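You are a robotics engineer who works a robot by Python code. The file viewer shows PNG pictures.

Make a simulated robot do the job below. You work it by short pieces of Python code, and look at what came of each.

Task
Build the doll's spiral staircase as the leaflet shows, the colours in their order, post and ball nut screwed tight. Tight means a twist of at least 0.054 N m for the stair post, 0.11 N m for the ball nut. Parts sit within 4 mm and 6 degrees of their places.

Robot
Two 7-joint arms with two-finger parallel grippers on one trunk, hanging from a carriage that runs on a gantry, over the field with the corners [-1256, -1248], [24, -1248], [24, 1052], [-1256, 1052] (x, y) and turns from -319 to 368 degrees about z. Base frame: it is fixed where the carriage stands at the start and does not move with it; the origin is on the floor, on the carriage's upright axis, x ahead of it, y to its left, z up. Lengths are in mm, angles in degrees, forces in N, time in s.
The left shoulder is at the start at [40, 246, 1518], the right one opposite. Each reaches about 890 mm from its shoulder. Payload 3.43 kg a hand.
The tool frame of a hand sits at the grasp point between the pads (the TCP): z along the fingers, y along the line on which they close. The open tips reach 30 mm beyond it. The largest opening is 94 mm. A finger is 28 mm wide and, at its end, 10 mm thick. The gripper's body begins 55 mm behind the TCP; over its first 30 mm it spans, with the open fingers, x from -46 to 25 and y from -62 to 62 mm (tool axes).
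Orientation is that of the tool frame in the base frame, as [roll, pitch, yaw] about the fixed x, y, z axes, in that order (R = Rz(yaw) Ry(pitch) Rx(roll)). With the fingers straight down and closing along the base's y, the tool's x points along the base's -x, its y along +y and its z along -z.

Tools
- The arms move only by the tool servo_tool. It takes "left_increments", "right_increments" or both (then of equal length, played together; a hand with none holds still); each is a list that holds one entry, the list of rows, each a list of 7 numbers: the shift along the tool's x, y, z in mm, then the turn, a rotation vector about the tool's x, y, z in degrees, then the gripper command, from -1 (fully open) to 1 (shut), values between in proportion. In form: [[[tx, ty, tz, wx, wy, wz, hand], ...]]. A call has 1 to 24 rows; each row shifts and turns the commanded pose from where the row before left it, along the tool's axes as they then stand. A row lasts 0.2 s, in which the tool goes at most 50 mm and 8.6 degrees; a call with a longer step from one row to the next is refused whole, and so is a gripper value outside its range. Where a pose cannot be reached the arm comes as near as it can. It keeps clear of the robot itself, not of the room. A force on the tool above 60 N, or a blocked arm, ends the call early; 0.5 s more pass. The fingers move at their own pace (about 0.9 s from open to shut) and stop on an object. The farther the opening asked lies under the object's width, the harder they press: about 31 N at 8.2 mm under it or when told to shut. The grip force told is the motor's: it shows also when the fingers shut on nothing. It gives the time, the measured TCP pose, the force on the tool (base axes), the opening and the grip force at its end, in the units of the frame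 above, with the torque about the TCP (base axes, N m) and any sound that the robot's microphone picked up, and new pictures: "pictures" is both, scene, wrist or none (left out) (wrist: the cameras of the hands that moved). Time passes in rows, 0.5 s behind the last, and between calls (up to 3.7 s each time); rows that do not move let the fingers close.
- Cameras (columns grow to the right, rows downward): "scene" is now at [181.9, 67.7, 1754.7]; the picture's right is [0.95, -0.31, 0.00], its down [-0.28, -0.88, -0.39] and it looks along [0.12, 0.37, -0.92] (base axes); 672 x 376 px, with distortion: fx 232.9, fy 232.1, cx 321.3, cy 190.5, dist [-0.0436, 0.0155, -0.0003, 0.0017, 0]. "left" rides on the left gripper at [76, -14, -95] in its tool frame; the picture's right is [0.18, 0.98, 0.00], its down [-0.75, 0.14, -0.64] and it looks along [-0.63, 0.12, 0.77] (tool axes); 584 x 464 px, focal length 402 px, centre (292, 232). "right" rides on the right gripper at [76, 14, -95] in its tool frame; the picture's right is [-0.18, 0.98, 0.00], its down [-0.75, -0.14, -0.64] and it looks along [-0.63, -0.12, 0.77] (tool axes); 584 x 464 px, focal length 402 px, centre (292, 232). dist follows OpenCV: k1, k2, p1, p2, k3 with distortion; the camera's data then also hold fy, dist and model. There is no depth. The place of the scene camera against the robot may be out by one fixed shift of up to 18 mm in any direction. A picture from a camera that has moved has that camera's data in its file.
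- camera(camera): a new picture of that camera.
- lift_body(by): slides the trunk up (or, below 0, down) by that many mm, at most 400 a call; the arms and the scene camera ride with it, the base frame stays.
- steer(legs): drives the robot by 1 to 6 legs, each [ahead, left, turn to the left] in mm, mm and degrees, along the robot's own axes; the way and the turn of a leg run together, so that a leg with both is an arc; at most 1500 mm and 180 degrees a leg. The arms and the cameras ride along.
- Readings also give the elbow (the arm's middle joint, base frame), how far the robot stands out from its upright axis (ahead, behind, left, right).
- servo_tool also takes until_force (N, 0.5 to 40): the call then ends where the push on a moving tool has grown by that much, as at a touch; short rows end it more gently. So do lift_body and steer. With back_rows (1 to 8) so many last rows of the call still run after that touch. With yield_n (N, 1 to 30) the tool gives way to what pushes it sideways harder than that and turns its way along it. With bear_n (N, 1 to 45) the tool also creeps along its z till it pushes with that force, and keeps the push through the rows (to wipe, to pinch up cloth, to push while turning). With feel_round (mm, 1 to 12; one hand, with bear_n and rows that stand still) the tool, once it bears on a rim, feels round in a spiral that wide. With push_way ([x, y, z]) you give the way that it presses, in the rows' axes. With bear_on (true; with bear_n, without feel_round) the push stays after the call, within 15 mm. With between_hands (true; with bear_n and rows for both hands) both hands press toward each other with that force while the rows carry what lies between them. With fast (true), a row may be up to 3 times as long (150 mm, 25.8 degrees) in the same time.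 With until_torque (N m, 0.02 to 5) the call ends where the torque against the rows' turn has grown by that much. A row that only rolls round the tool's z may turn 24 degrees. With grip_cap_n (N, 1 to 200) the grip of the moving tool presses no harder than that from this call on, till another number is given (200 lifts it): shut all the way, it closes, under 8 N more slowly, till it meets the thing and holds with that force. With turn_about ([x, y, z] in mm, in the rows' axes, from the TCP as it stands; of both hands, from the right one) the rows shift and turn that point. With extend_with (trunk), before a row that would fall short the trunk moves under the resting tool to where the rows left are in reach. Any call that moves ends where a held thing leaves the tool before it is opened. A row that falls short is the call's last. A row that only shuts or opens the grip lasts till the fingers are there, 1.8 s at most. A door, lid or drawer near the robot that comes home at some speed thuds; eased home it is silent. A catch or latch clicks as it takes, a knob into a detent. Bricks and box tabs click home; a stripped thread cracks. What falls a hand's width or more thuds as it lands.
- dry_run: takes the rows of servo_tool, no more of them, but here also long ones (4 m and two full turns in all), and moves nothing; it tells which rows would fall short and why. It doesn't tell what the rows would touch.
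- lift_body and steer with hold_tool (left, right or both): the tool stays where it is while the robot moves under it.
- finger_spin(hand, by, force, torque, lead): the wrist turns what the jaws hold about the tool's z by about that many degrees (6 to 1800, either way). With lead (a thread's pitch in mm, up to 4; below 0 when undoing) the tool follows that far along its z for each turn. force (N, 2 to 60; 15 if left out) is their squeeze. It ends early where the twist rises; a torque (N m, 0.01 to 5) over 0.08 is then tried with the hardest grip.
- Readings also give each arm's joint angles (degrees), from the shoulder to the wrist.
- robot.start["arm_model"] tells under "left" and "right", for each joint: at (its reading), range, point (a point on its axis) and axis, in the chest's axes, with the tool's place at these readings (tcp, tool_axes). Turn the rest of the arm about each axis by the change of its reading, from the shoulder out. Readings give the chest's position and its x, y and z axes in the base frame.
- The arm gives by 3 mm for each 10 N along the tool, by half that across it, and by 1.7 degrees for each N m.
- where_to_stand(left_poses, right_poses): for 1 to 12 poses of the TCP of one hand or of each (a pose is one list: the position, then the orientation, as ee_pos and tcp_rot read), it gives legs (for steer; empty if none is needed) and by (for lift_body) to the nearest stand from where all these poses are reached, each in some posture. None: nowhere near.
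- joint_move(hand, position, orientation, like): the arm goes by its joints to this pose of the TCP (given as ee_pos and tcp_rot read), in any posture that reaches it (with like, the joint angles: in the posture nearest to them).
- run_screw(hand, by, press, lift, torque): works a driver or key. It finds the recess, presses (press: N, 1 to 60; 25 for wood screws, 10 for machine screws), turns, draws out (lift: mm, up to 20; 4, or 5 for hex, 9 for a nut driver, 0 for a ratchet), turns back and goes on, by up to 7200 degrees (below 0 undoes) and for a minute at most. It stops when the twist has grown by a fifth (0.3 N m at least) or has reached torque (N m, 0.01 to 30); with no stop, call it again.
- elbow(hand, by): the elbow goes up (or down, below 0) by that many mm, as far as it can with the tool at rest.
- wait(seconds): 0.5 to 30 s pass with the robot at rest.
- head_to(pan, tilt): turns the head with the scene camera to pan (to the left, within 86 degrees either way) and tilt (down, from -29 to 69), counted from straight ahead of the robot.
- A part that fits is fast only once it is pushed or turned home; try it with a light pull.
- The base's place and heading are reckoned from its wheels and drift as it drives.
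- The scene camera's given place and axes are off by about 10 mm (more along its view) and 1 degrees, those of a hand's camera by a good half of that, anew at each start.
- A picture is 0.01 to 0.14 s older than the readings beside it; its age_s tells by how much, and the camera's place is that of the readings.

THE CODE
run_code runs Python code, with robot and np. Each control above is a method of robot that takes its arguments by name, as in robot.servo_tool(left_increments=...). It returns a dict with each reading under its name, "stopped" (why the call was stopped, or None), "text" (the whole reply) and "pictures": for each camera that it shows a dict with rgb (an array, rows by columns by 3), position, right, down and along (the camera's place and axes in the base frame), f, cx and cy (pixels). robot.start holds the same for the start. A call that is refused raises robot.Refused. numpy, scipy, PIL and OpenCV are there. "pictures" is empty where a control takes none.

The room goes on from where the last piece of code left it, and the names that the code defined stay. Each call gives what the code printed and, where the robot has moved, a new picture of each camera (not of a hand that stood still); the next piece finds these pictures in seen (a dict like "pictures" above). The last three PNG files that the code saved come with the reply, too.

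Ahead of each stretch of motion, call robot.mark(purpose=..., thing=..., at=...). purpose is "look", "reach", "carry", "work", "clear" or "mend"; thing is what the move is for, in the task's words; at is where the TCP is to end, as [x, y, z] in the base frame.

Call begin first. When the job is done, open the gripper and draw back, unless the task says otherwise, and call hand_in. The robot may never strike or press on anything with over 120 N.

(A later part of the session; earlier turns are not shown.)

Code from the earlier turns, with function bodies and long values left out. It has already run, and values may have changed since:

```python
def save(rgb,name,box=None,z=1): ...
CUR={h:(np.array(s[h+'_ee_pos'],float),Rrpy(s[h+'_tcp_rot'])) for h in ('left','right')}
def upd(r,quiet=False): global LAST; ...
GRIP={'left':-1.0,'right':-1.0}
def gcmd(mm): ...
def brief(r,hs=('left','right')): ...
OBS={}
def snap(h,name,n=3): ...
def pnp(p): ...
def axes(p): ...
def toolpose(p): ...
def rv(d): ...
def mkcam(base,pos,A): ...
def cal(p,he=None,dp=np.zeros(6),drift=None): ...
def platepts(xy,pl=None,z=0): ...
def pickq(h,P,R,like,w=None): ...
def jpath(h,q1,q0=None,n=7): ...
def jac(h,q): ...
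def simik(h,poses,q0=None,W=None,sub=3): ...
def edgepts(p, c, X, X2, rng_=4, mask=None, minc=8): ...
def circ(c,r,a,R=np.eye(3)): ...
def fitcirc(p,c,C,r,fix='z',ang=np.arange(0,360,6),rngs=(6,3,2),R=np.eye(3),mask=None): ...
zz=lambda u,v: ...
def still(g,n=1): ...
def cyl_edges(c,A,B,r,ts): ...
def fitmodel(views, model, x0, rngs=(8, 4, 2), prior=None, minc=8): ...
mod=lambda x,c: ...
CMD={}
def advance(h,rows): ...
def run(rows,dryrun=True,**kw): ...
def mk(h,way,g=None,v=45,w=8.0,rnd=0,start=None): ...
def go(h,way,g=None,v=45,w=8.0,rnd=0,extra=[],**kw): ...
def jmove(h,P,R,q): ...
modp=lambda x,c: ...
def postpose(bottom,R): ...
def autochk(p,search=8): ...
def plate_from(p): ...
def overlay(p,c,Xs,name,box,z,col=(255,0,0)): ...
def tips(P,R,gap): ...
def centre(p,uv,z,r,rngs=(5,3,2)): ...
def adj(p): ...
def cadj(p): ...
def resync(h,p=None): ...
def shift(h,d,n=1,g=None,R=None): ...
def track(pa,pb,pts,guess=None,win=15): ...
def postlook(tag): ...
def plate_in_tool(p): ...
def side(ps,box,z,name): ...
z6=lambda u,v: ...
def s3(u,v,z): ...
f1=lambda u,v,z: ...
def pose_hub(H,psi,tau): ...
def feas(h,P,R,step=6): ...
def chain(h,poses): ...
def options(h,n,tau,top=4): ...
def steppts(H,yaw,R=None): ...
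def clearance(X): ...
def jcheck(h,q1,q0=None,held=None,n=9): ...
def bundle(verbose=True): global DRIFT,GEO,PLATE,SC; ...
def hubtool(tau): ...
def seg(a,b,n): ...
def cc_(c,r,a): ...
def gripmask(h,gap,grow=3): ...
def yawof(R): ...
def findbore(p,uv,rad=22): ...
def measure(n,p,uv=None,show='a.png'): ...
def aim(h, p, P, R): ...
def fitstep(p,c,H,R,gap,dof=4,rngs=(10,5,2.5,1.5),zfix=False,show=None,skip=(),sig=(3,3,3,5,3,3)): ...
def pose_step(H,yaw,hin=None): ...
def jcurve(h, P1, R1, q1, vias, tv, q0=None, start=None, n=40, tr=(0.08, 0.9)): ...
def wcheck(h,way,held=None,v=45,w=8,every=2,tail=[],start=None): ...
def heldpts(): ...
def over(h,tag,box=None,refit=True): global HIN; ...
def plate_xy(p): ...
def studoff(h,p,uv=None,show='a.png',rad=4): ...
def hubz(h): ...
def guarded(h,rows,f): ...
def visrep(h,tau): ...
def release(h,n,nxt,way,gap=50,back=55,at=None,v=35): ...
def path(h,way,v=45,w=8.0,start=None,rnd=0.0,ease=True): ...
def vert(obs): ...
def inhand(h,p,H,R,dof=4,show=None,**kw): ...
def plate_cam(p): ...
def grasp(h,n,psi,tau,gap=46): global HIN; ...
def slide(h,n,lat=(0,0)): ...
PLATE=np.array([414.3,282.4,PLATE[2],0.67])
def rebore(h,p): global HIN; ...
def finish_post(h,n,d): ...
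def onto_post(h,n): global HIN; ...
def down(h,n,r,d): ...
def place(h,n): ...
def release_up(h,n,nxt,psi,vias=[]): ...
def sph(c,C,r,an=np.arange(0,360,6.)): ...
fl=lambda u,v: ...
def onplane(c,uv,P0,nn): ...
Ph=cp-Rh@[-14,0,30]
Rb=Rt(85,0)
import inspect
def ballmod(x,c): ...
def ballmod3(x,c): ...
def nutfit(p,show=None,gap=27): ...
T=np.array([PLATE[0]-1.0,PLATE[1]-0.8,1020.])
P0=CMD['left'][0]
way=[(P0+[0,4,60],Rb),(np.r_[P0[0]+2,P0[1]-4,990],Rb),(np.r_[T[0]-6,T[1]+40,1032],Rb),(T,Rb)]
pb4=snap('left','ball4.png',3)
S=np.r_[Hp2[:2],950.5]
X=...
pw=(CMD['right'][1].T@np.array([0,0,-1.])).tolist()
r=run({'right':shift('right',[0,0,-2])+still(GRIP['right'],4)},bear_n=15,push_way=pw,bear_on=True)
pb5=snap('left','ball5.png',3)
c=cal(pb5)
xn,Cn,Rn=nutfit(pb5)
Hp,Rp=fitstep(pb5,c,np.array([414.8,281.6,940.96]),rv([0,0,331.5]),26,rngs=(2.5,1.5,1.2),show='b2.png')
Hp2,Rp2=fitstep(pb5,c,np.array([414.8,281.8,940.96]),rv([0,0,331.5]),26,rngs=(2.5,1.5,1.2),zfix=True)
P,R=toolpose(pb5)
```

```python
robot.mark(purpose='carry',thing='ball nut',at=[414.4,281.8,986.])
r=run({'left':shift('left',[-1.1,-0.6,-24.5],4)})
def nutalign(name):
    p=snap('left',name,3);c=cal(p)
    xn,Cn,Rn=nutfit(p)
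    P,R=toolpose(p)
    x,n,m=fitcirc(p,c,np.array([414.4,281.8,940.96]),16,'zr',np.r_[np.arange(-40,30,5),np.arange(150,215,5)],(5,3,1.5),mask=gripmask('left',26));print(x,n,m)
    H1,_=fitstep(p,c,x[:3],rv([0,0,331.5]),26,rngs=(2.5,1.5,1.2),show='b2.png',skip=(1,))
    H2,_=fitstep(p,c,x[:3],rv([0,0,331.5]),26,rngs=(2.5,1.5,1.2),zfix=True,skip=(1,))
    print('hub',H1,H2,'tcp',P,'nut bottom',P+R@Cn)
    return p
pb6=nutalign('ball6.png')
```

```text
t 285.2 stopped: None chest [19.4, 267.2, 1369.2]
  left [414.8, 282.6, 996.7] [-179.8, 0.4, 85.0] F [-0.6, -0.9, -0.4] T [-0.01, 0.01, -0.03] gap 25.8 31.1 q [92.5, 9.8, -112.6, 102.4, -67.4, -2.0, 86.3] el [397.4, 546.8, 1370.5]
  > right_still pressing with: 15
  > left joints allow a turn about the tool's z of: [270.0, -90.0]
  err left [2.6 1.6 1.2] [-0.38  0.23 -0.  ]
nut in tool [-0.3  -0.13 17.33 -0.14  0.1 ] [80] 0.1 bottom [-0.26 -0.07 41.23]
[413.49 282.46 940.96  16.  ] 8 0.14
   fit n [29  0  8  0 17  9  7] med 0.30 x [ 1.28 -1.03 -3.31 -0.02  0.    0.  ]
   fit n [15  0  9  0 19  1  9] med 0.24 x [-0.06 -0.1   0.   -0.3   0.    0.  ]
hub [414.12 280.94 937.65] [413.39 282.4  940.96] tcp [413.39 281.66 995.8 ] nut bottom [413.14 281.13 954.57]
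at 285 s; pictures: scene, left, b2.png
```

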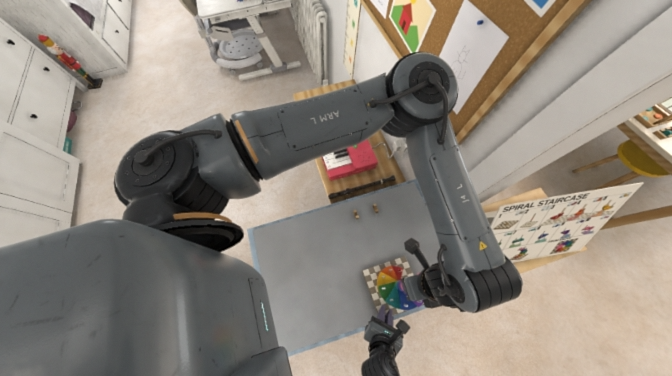

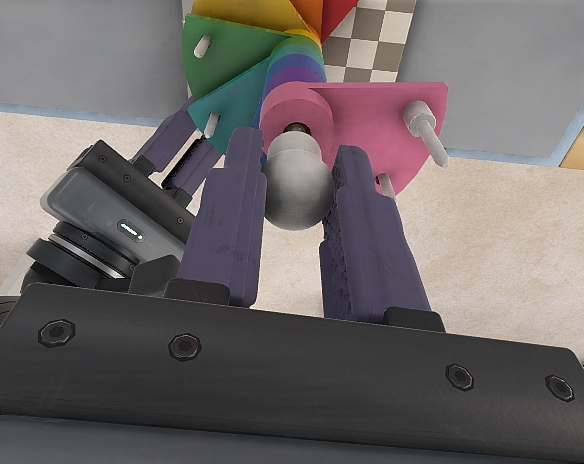

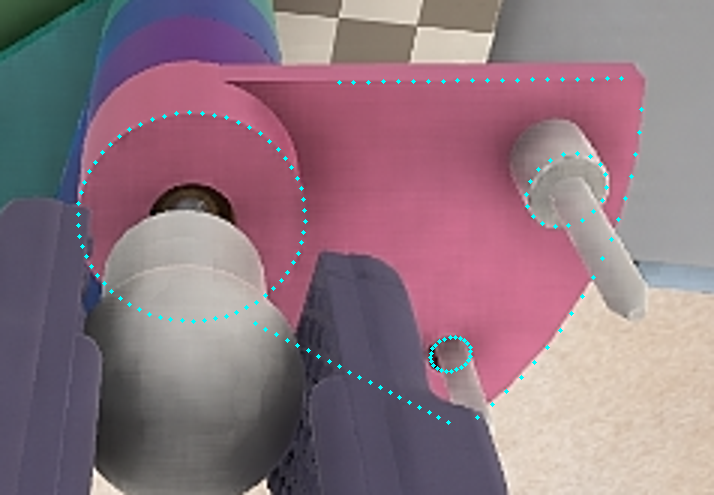

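```python
for p in (pb5,pb6):
    c=cal(p);P,R=toolpose(p)
    x=fitcirc(p,c,np.array([413.8,282.0,940.96]),6.03,'zr',np.arange(25,146,5),(3,2,1.5));print(x,'rel',x[0][:3]-(P+R@Cn))
    try:
        print(autochk(p));print(plate_xy(p))
    except Exception as e: print(e)
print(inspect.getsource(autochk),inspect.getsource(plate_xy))
save(pb6['rgb'],'b1.png',(170,0,470,240),4)
```

```text
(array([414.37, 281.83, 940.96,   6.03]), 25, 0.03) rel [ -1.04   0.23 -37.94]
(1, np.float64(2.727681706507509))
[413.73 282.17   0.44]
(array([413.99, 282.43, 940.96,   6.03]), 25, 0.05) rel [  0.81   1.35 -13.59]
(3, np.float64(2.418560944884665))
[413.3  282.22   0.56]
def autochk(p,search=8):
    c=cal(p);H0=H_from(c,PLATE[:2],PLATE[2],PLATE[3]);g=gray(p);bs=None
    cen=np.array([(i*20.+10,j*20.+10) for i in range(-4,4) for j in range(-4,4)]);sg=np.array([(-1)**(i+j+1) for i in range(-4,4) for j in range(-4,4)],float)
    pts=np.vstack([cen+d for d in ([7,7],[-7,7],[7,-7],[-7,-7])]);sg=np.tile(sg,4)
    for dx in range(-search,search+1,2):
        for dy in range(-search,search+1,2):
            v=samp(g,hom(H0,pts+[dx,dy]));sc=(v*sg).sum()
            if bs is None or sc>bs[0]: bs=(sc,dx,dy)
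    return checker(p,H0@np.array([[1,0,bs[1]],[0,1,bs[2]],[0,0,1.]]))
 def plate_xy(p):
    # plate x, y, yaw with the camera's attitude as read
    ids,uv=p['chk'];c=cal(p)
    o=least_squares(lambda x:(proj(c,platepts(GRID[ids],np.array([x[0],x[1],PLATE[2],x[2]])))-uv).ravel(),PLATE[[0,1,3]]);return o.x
at 285 s; pictures: b1.png
```

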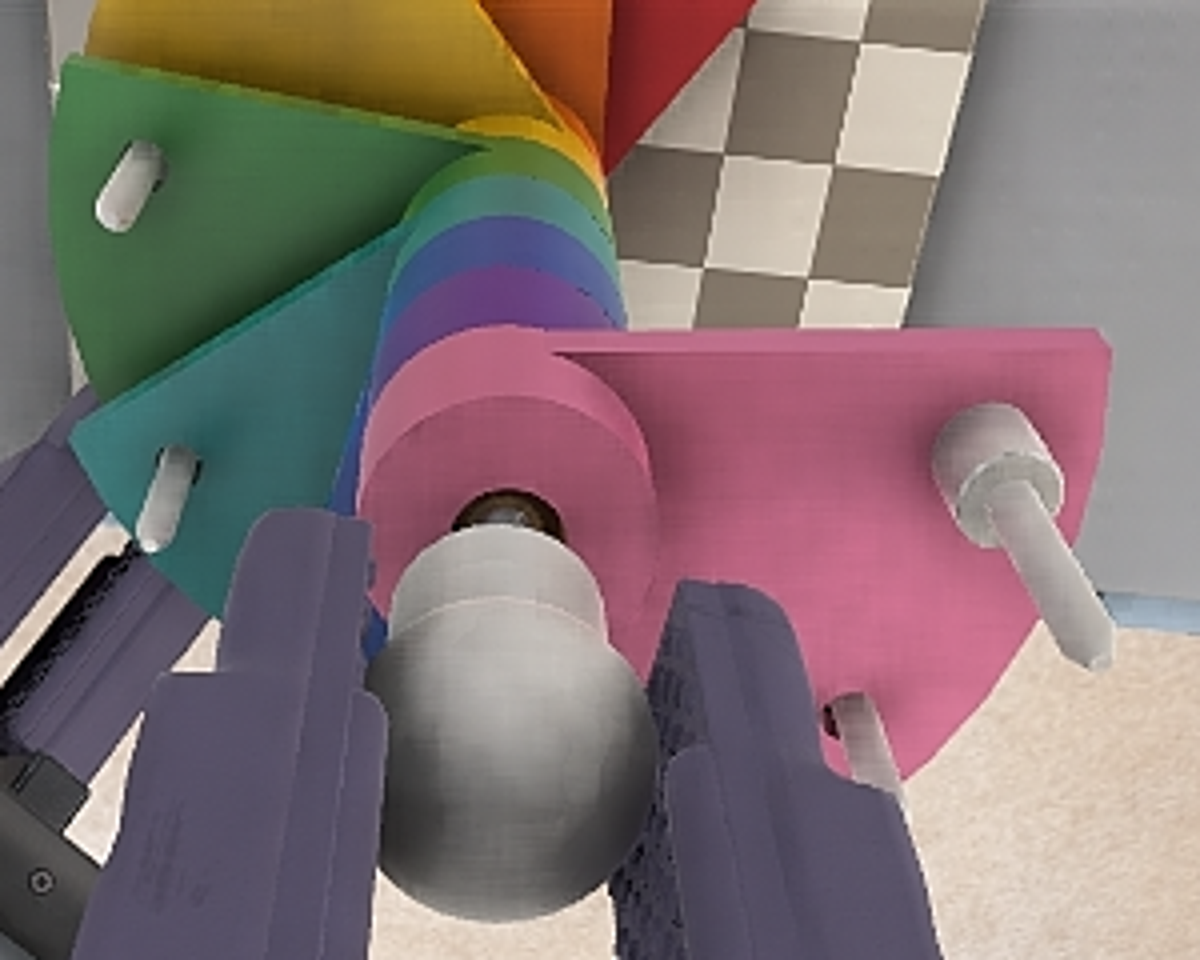

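```python
def hubfit(p,show=None,gap=26):
    c=cal(p);P,R=toolpose(p)
    a1=np.arange(-15,186,4.);a2=np.arange(25,146,6.);a3=np.arange(80,160,5.)
    def mod(x,c):
        return np.r_[circ(x[:3],16,a1),circ(x[:3],6.03,a2),circ(x[:3]-[0,0,18],16,a3)],np.r_[circ(x[:3],16,a1+1),circ(x[:3],6.03,a2+1),circ(x[:3]-[0,0,18],16,a3+1)]
    for w in (0.3,30):
        x,n,m=fitmodel([(p,c,gripmask('left',gap,1))],mod,[414,282.2,941],(3,2,1.5),minc=4,prior=lambda y:np.array([w*(y[2]-940.96)]));print(x,n,m,'rel',x-(P+R@Cn))
    if show: overlay(p,c,mod(x,c)[0],show,(240,60,360,180),8,(0,255,255))
for p in (pb4,pb5,pb6): hubfit(p,'b1.png')
```

```text
[414.74 281.73 940.72] [77] 0.17 rel [ -0.4   -0.28 -38.54]
[414.73 281.82 940.96] [76] 0.2 rel [ -0.42  -0.19 -38.3 ]
[414.32 281.78 940.81] [81] 0.16 rel [ -1.09   0.17 -38.09]
[414.31 281.84 940.96] [81] 0.18 rel [ -1.1    0.23 -37.94]
[414.19 280.54 936.92] [78] 0.17 rel [  1.01  -0.54 -17.63]
[414.19 280.54 936.92] [78] 0.17 rel [  1.01  -0.54 -17.62]
at 285 s; pictures: b1.png
```

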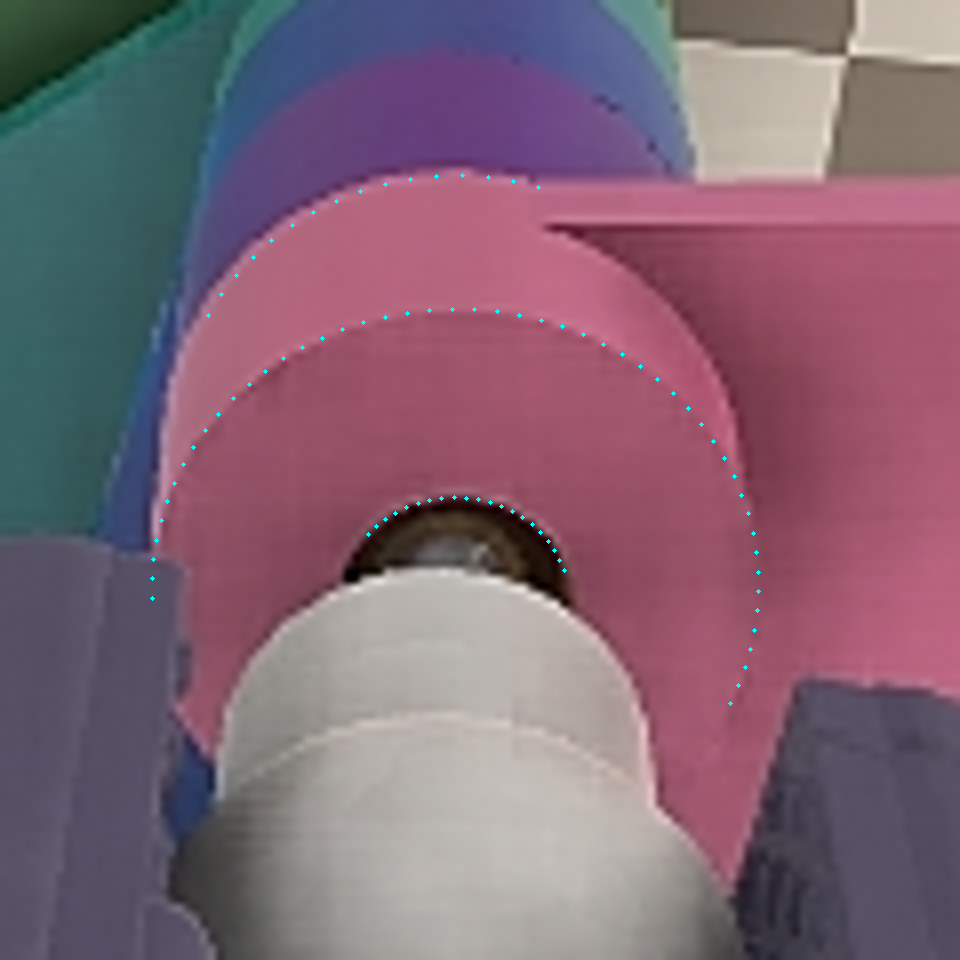

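```python
rows=shift('left',[0.5,0.3,-2],1)+shift('left',[0,0,-12],12)
zoff=CMD['left'][0][2]-996.3
r=run({'left':rows},until_force=3.5)
print(r['text'][-500:])
pb7=snap('left','ball7.png',3);xn,Cn,Rn=nutfit(pb7,'b1.png');P,R=toolpose(pb7);print(P,P+R@Cn)
if r['stopped']: CMD['left']=(np.r_[CMD['left'][0][:2],P[2]+0.5*zoff],CMD['left'][1])
```

```text
t 287.9 stopped: stopped in row 11 (left hand): the force on the tool changed by as much as was asked; the commanded pose now lies on the row's line, as far along as the tool got chest [19.4, 267.4, 1369.1]
  left [415.4, 282.3, 984.9] [-179.8, 0.3, 85.1] F [-0.9, 1.4, 0.7] T [-0.02, -0.04, -0.02] gap 25.8 31.1 q [91.4, 9.5, -113.4, 101.3, -66.7, -2.8, 85.5] el [396.2, 544.7, 1364.6]
  > right_still pressing with: 15
  > left joints allow a turn about the tool's z of: [270.0, -90.0]
  > stopped in row 11 (left hand): the force on the tool changed by as much as was asked; the commanded pose now lies on the row's line, as far along as the tool got
  err left [2.7 1.  3.4] [-0.28  0.23  0.1 ]
ft joints allow a turn about the tool's z of: [270.0, -90.0]
trunk travel left (down, up): [-602.0, 179.0]
robot x, y, heading: [17.4, 270.7, 0.4]
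stands out: [446.0, 94.0, 339.0, 498.0]
chest position: [19.4, 267.4, 1369.1]
chest axes: [[1.0, 0.0079, 0.0002], [-0.0079, 1.0, -0.0003], [-0.0002, 0.0003, 1.0]]
head pan, tilt: [72.1, 67.0]
stopped in row 11 (left hand): the force on the tool changed by as much as was asked; the commanded pose now lies on the row's line, as far along as the tool got
nut in tool [-0.36 -0.15 17.43 -0.35  0.14] [80] 0.1 bottom [-0.3  -0.01 41.33]
[415.31 282.47 985.51] [415.12 281.93 944.18]
at 288 s; pictures: scene, left, b1.png
```

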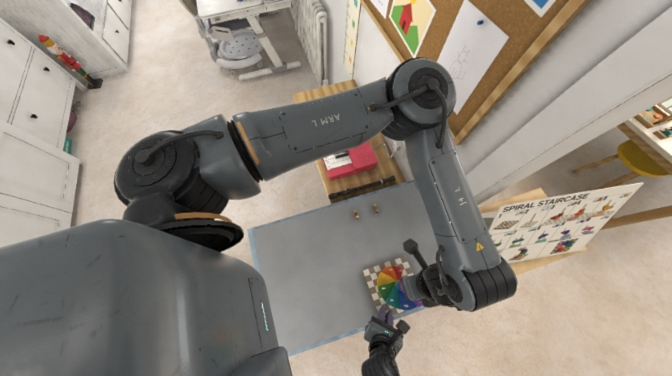

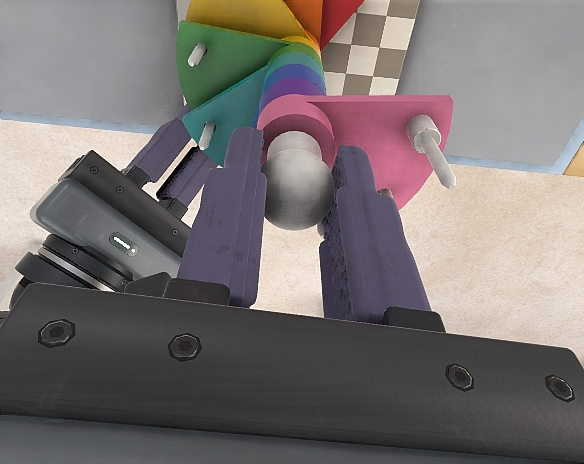

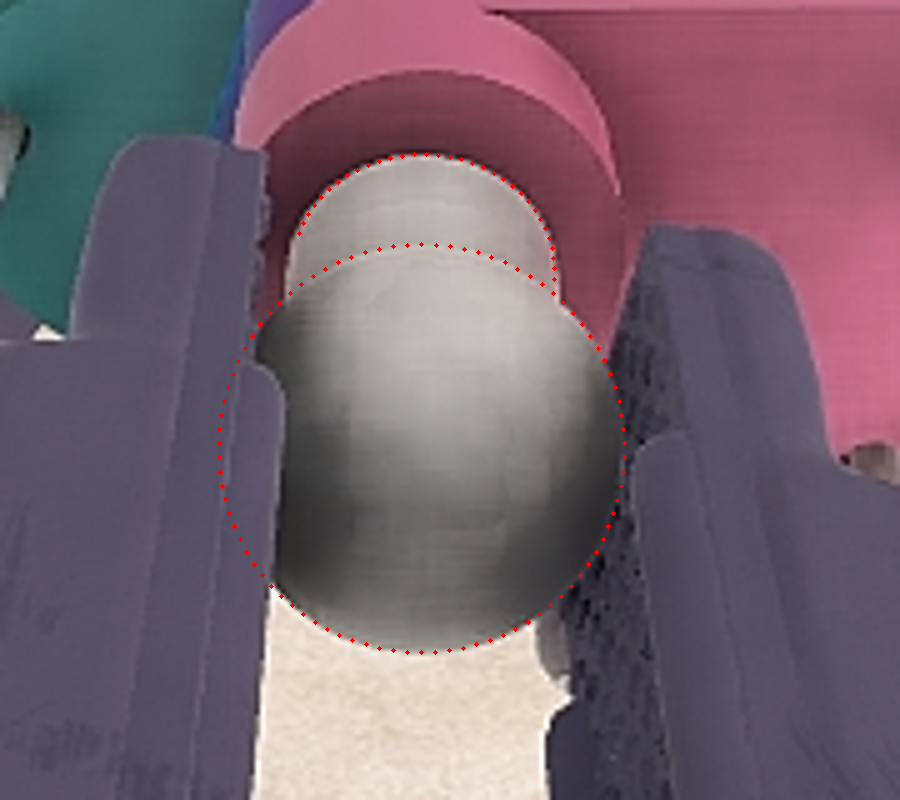

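```python
ks=list(OBS.keys());print([(k,OBS[k]['hand'],np.round(OBS[k]['tool'][0]).tolist() if 'tool' in OBS[k] else None) for k in ks[:26]])
```

```text
[('R3', 'right', [685.0, 86.0, 1076.0]), ('S3', 'scene', None), ('S0', 'scene', None), ('S1', 'scene', None), ('S2', 'scene', None), ('R0', 'right', [390.0, 45.0, 1081.0]), ('R1', 'right', [408.0, 316.0, 1082.0]), ('R2', 'right', [409.0, 316.0, 931.0]), ('L0', 'left', [202.0, 736.0, 1071.0]), ('L1', 'left', [217.0, 1005.0, 1072.0]), ('L2', 'left', [217.0, 1006.0, 921.0]), ('L3', 'left', [422.0, 560.0, 863.0]), ('L4', 'left', [432.0, 560.0, 804.0]), ('L5', 'left', [434.0, 560.0, 804.0]), ('L6', 'left', [427.0, 549.0, 871.0]), ('R4', 'right', [390.0, 196.0, 954.0]), ('L7', 'left', [395.0, 292.0, 896.0]), ('S4', 'scene', None), ('R5', 'right', [390.0, 196.0, 954.0]), ('L8', 'left', [398.0, 294.0, 890.0]), ('S5', 'scene', None), ('R9', 'right', [390.0, 196.0, 955.0]), ('L9', 'left', [396.0, 290.0, 883.0]), ('R10', 'right', [390.0, 196.0, 954.0]), ('L10', 'left', [396.0, 289.0, 882.0]), ('R11', 'right', [412.0, 284.0, 946.0])]
at 288 s; pictures: none, as the robot has not moved
```

```python
print([(k,OBS[k]['hand'],np.round(OBS[k]['tool'][0]).tolist() if 'tool' in OBS[k] else None) for k in ks[25:42]])
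sel=[k for k in ks[25:45] if OBS[k]['hand']=='right'][:6]
im=np.vstack([np.hstack([OBS[k]['rgb'] for k in sel[:3]]),np.hstack([OBS[k]['rgb'] for k in (sel[3:6]+sel[:3])[:3]])]);print(sel)
save(np.clip(im,0,255),'b1.png',None,0.6)
```

```text
[('R11', 'right', [412.0, 284.0, 946.0]), ('L11', 'left', [397.0, 289.0, 881.0]), ('L12', 'left', [346.0, 321.0, 818.0]), ('R12', 'right', [412.0, 283.0, 946.0]), ('L13', 'left', [347.0, 320.0, 817.0]), ('L14', 'left', [348.0, 320.0, 818.0]), ('R14', 'right', [412.0, 283.0, 946.0]), ('L15', 'left', [349.0, 320.0, 817.0]), ('R15', 'right', [412.0, 283.0, 946.0]), ('R16', 'right', [390.0, 120.0, 986.0]), ('L16', 'left', [303.0, 392.0, 890.0]), ('S16', 'scene', None), ('L17', 'left', [234.0, 604.0, 875.0]), ('red_g0', 'left', [231.0, 605.0, 809.0]), ('red_g1', 'left', [231.0, 605.0, 809.0]), ('red_o1', 'left', [417.0, 291.0, 997.0]), ('red_r1', 'right', [390.0, 120.0, 984.0])]
['R11', 'R12', 'R14', 'R15', 'R16', 'red_r1']
at 288 s; pictures: b1.png
```

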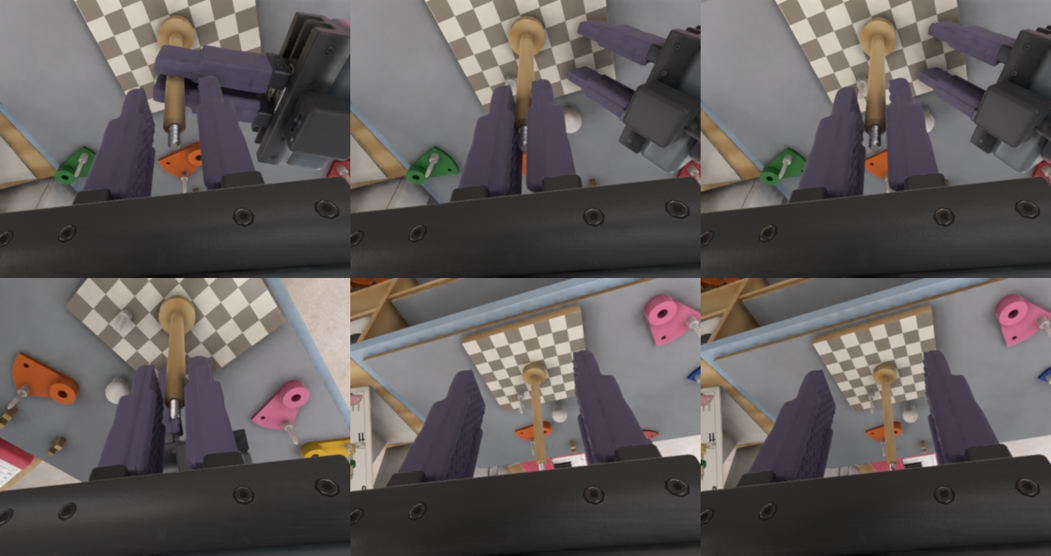

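```python
robot.mark(purpose='work',thing='ball nut',at=[414.8,282.2,982.])
r=upd(robot.finger_spin(hand='left',by=1800,force=15,torque=0.165,lead=1.0),True);brief(r)
print(r['text'][-900:])
pb8=snap('left','ball8.png',3);resync('left',pb8)
gp=LAST['left_finger_gap'];xn,Cn,Rn=nutfit(pb8,'b1.png',gap=gp);P,R=toolpose(pb8);print(P,P+R@Cn)
```

```text
t 350.5 stopped: the twist at the wrist rose to the torque asked for chest [19.0, 267.6, 1370.5]
  left [413.5, 282.8, 982.1] [179.9, -0.3, -114.2] F [-0.1, 0.0, -0.3] T [0.01, -0.04, 0.03] gap 40.5 0.1 q [86.8, 11.1, -108.5, 100.3, -71.4, -6.3, -116.0] el [393.4, 550.9, 1341.8]
  right [347.5, 213.1, 817.7] [179.9, -38.4, 45.0] F [-1.1, -0.6, 13.9] T [0.08, -0.08, -0.05] gap 13.7 0.1 q [57.6, 34.0, -130.4, 107.2, 15.4, -41.3, -107.1] el [298.9, -144.9, 1195.3]
  > left_mean force: [-0.54, 0.22, -0.08]
  > right_mean force: [-0.28, -0.74, 14.26]
  > right_still pressing with: 15
  > fingers rolled: 1454.0
  > strokes: 10
  > stopped: the twist at the wrist rose to the torque asked for
0.04, 0.03]
left_finger_gap: 40.5
left_grip_force: 0.1
left_joint angles: [86.8, 11.1, -108.5, 100.3, -71.4, -6.3, -116.0]
left_elbow: [393.4, 550.9, 1341.8]
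right_ee_pos: [347.5, 213.1, 817.7]
right_tcp_rot: [179.9, -38.4, 45.0]
right_wrist_force: [-1.1, -0.6, 13.9]
right_mean force: [-0.28, -0.74, 14.26]
right_still pressing with: 15
right_ft_torque: [0.08, -0.08, -0.05]
right_finger_gap: 13.7
right_grip_force: 0.1
right_joint angles: [57.6, 34.0, -130.4, 107.2, 15.4, -41.3, -107.1]
right_elbow: [298.9, -144.9, 1195.3]
trunk travel left (down, up): [-603.0, 178.0]
robot x, y, heading: [17.4, 270.7, 0.4]
stands out: [453.0, 94.0, 345.0, 497.0]
chest position: [19.0, 267.6, 1370.5]
chest axes: [[1.0, 0.0079, 0.0005], [-0.0079, 1.0, -0.0002], [-0.0005, 0.0002, 1.0]]
head pan, tilt: [72.1, 67.0]
fingers rolled: 1454.0
strokes: 10
stopped: the twist at the wrist rose to the torque asked for
nut in tool [-1.36 -0.37 19.26 -0.06  0.2 ] [114] 0.2 bottom [-1.27 -0.34 43.16]
[414.23 282.4  981.7 ] [414.95 283.22 938.54]
at 351 s; pictures: scene, left, b1.png
```

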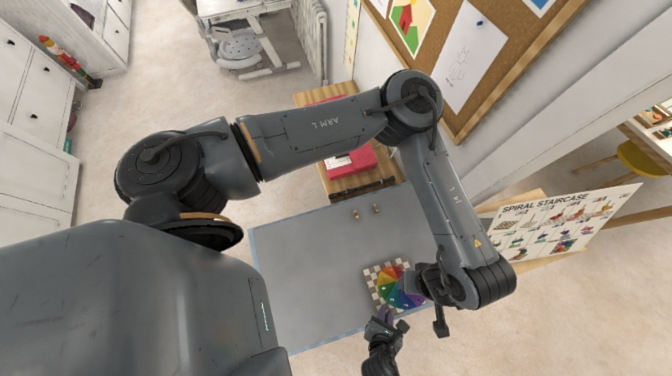

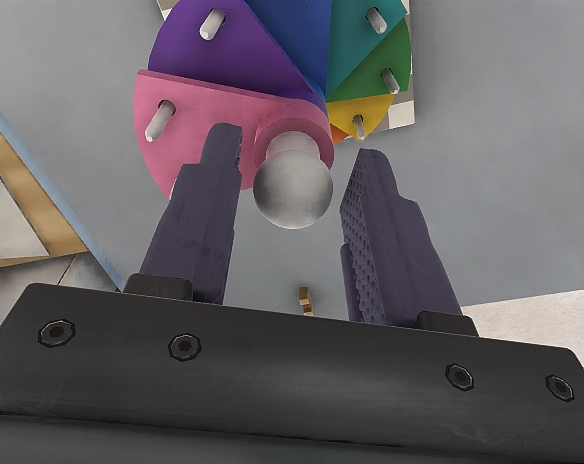

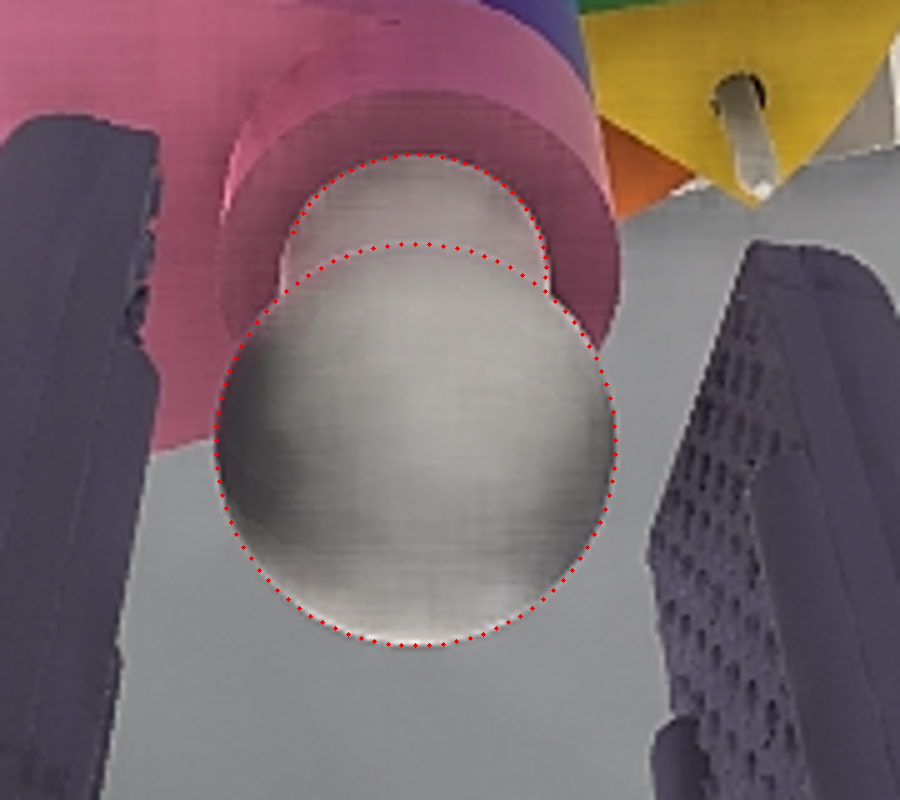

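```python
print([k for k in r.keys() if 'sound' in k.lower() or 'hear' in k.lower()], 'crack' in r['text'])
p=pb8;c=cal(p);P,R=toolpose(p)
az=245.8
a1=np.arange(az-100,az+100,4.);a2=np.arange(az-75,az+76,5.)
xh=fitcirc(p,c,np.array([414.6,282.3,940.96]),15.8,'z',a1,(3,2,1.5));print('hub',xh)
xb=fitcirc(p,c,np.array([414.6,282.3,940.96]),10.1,'z',a2,(3,2,1.5));print('nut foot at hub height',xb)
def bm(x,c): return sph(c,np.array([x[0],x[1],940.96+23.9]),x[2])
print('ball',fitmodel([(p,c,gripmask('left',40))],bm,[414.5,282.3,13.85],(4,2,1.5)))
for i,nm in ((7,'pink'),(6,'purple')):
    H,Rr=fitstep(p,c,np.array([414.5,282.3,940.96-18*(7-i)]),rv([0,0,330.8-40*(7-i)]),40,rngs=(5,2.5,1.5),zfix=True,skip=(1,),show='b2.png' if i==7 else None);print(nm,H,np.degrees(np.arctan2(Rr[1,0],Rr[0,0]))%360)
pr=snap('right','fin_r.png',3)
print(autochk(pr),plate_xy(pr))
save(np.clip(pr['rgb'],0,255),'b3.png',None,1.6)
```

```text
[] False
hub (array([414.64, 282.46, 940.96,  15.7 ]), 47, 0.07)
nut foot at hub height (array([414.85, 282.28, 940.96,  10.34]), 31, 0.06)
ball (array([414.71, 281.81,  13.56]), [52], 0.19)
   fit n [19  0 17 20  0 15  0] med 0.28 x [-0.62  0.27  0.    0.04  0.    0.  ]
pink [414.1  282.84 940.96] 330.8420901806846
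   fit n [14  0  3 10  0  9  2] med 0.35 x [-0.71  0.03  0.   -0.34  0.    0.  ]
purple [414.28 282.97 922.96] 290.45865806915253
(7, np.float64(1.7861126793971251)) [415.96 283.09   0.41]
at 351 s; pictures: b2.png, b3.png
```

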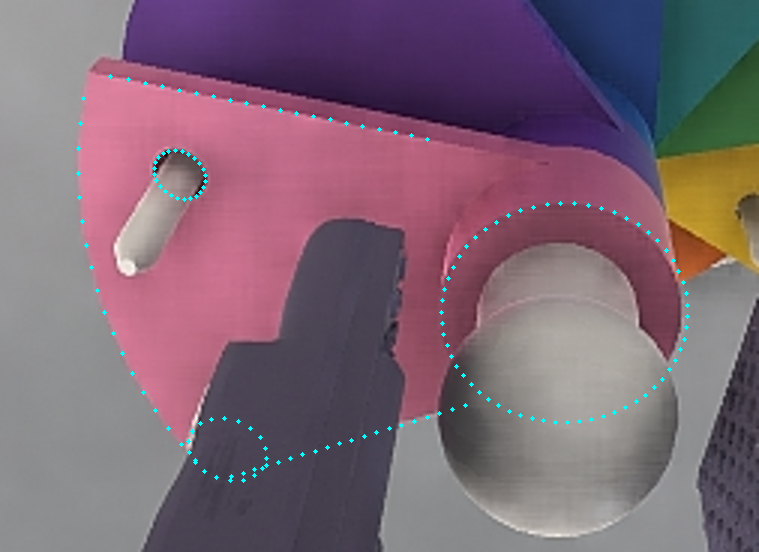

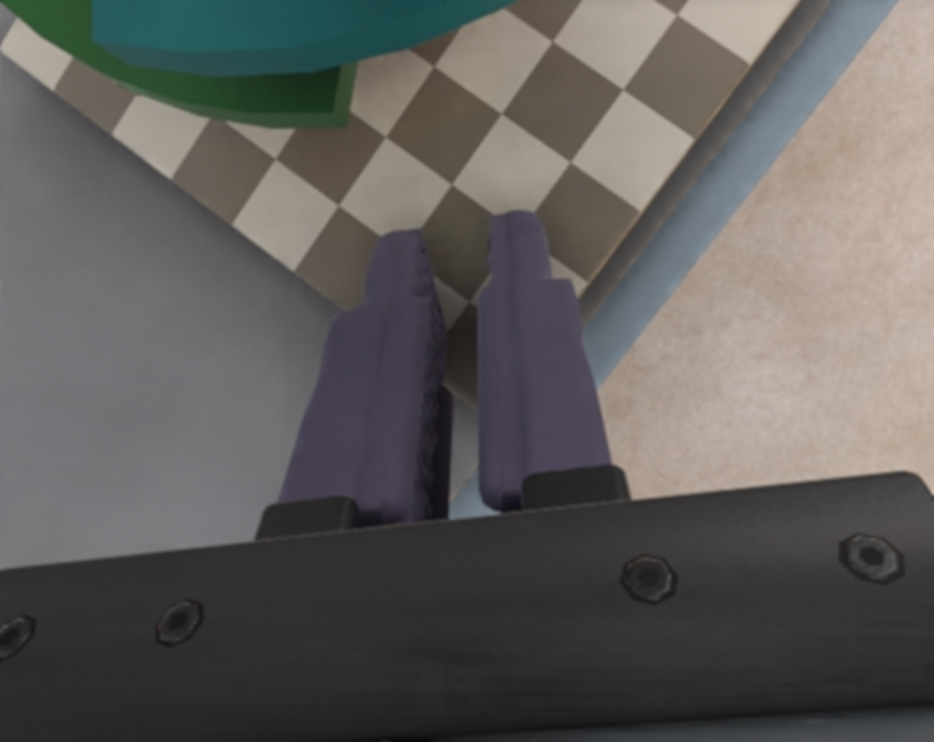

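```python
resync('right',pr)
PL,RL=CMD['left'];PR,RR=CMD['right']
TL=PL+[-15,-25,140];TR=PR+[-70,-95,110]
robot.mark(purpose='clear',thing='spiral staircase',at=TL.tolist())
rl=mk('left',[(PL+[0,0,60],RL),(TL,RL)],gcmd(42),v=28,rnd=.5)
rr=mk('right',[(PR+[-14,-14,22],RR),(TR,RR)],gcmd(14),v=30,rnd=.5)
n=max(len(rl),len(rr))
for rows,g0,d0 in ((rl,gcmd(41),45),(rr,GRIP['right'],30)):
    s=0
    for row in rows:
        row[6]=g0 if s<d0 else gcmd(70);s+=np.linalg.norm(row[:3])
    rows+=still(gcmd(70),n-len(rows))
print(np.round(rl,1),np.round(rr,1))
r=run({'left':rl,'right':rr})
ps=snap('scene','fin_s.png',3);pl=snap('left','fin_l.png',3)
save(np.clip(ps['rgb'],0,255),'b1.png',(330,180,480,340),6)
save(np.clip(pl['rgb'],0,255),'b2.png',(120,0,460,240),3)
```

```text
[[  0.1   0.  -13.   -0.   -0.    0.    0.1]
 [  0.1   0.  -25.9   0.    0.    0.    0.1]
 [  2.4   0.3 -25.5   0.    0.    0.    0.1]
 [  8.3   1.  -24.4   0.    0.    0.   -0.5]
 [  8.9   1.1 -24.3   0.    0.    0.   -0.5]
 [  5.8   0.7 -15.8   0.    0.    0.   -0.5]
 [  3.    0.3  -8.    0.    0.    0.   -0.5]
 [  1.1   0.1  -2.9   0.    0.    0.   -0.5]] [[ -0.9   0.  -14.4  -0.    0.   -0.    0.7]
 [ -3.2   1.9 -28.5   0.    0.    0.    0.7]
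 [ -4.6   3.9 -28.2   0.    0.    0.   -0.5]
 [ -4.6   3.9 -28.2   0.    0.    0.   -0.5]
 [ -4.6   3.9 -28.2   0.    0.    0.   -0.5]
 [ -3.    2.6 -18.3   0.    0.    0.   -0.5]
 [ -1.5   1.3  -9.3   0.    0.    0.   -0.5]
 [ -0.6   0.5  -3.4   0.    0.    0.   -0.5]]
t 353.2 stopped: None chest [18.7, 267.7, 1370.0]
  left [399.7, 258.0, 1122.1] [-179.8, -0.3, -114.2] F [-0.3, -0.3, 0.0] T [-0.01, 0.0, 0.04] gap 70.3 0.0 q [110.7, 7.8, -108.3, 110.0, -68.2, 14.0, -102.9] el [378.0, 533.4, 1479.5]
  right [277.1, 117.1, 921.3] [-179.9, -38.0, 45.1] F [-0.1, -0.7, -0.1] T [0.03, -0.02, 0.0] gap 69.4 0.1 q [51.0, 65.8, -123.1, 134.7, 17.6, -40.3, -131.3] el [181.4, -274.8, 1255.4]
  > left joints allow a turn about the tool's z of: [80.0, -270.0]
  > right joints allow a turn about the tool's z of: [310.0, -40.0]
  err left [0.47 0.6  0.4 ] [-0.09 -0.2   0.02]
  err right [-1.04 -0.51 -5.8 ] [-0.18  0.41  0.25]
at 353 s; pictures: scene, right, left, b1.png, b2.png
```

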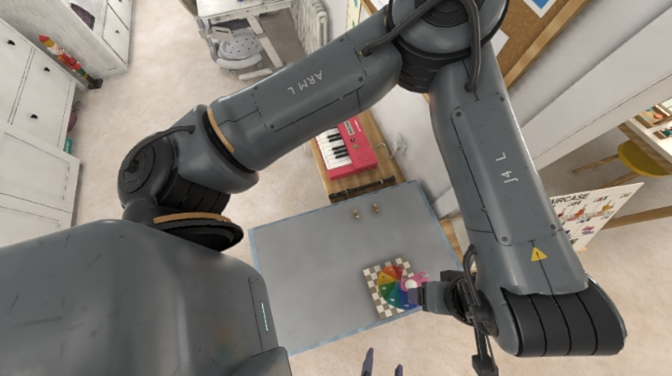

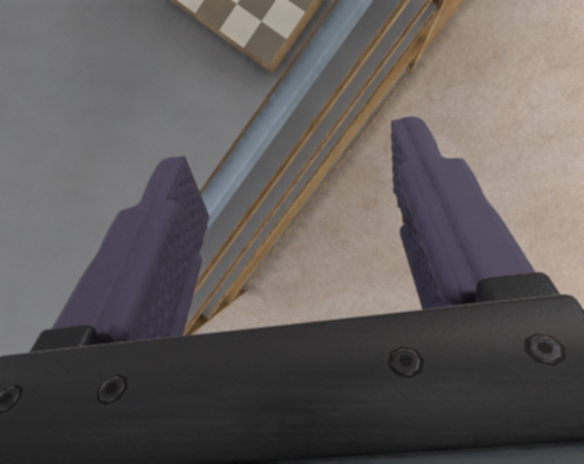

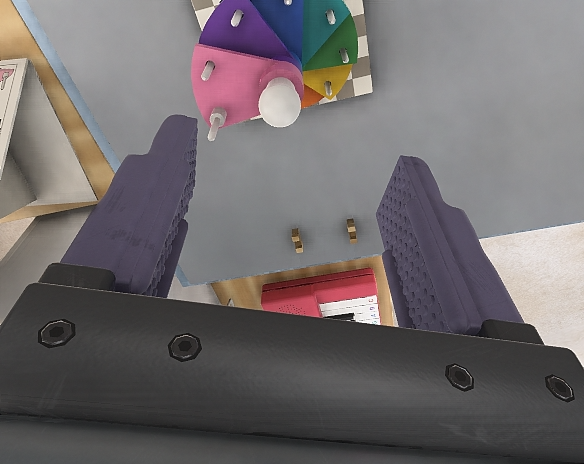

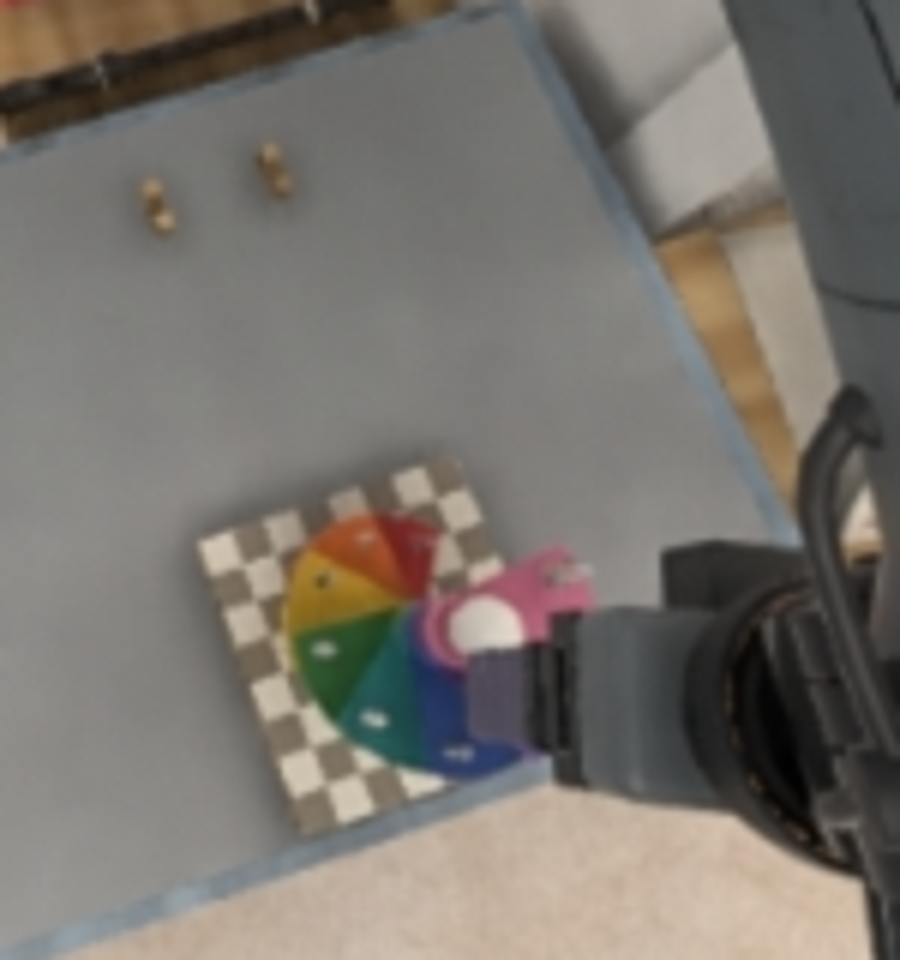

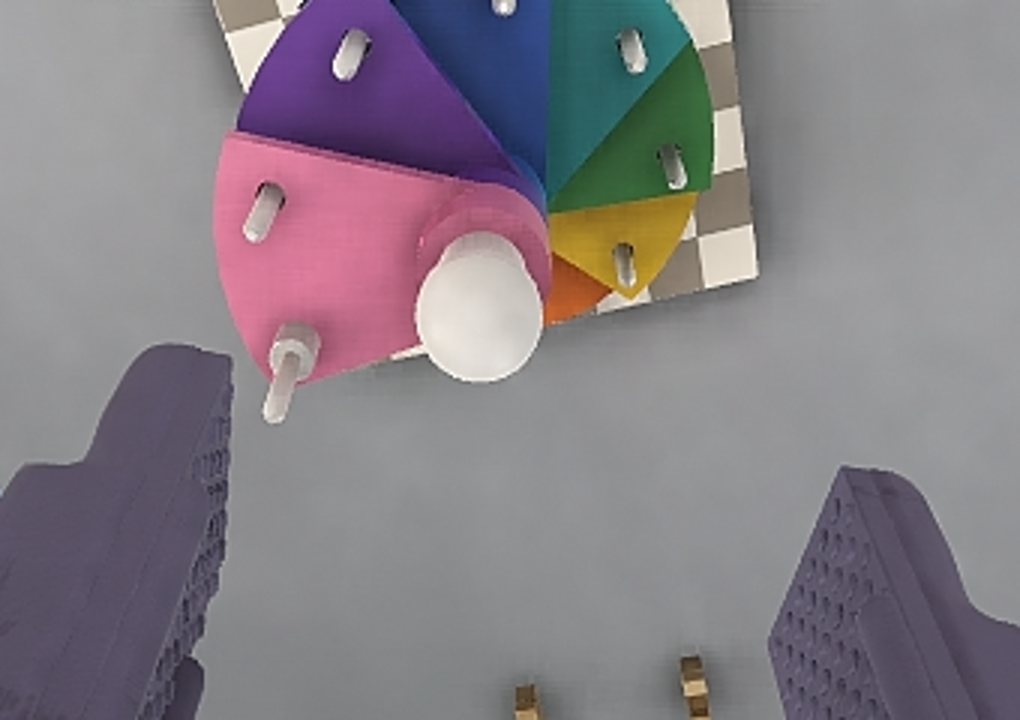

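Request:
hand_in()

```text
Handed in.
```

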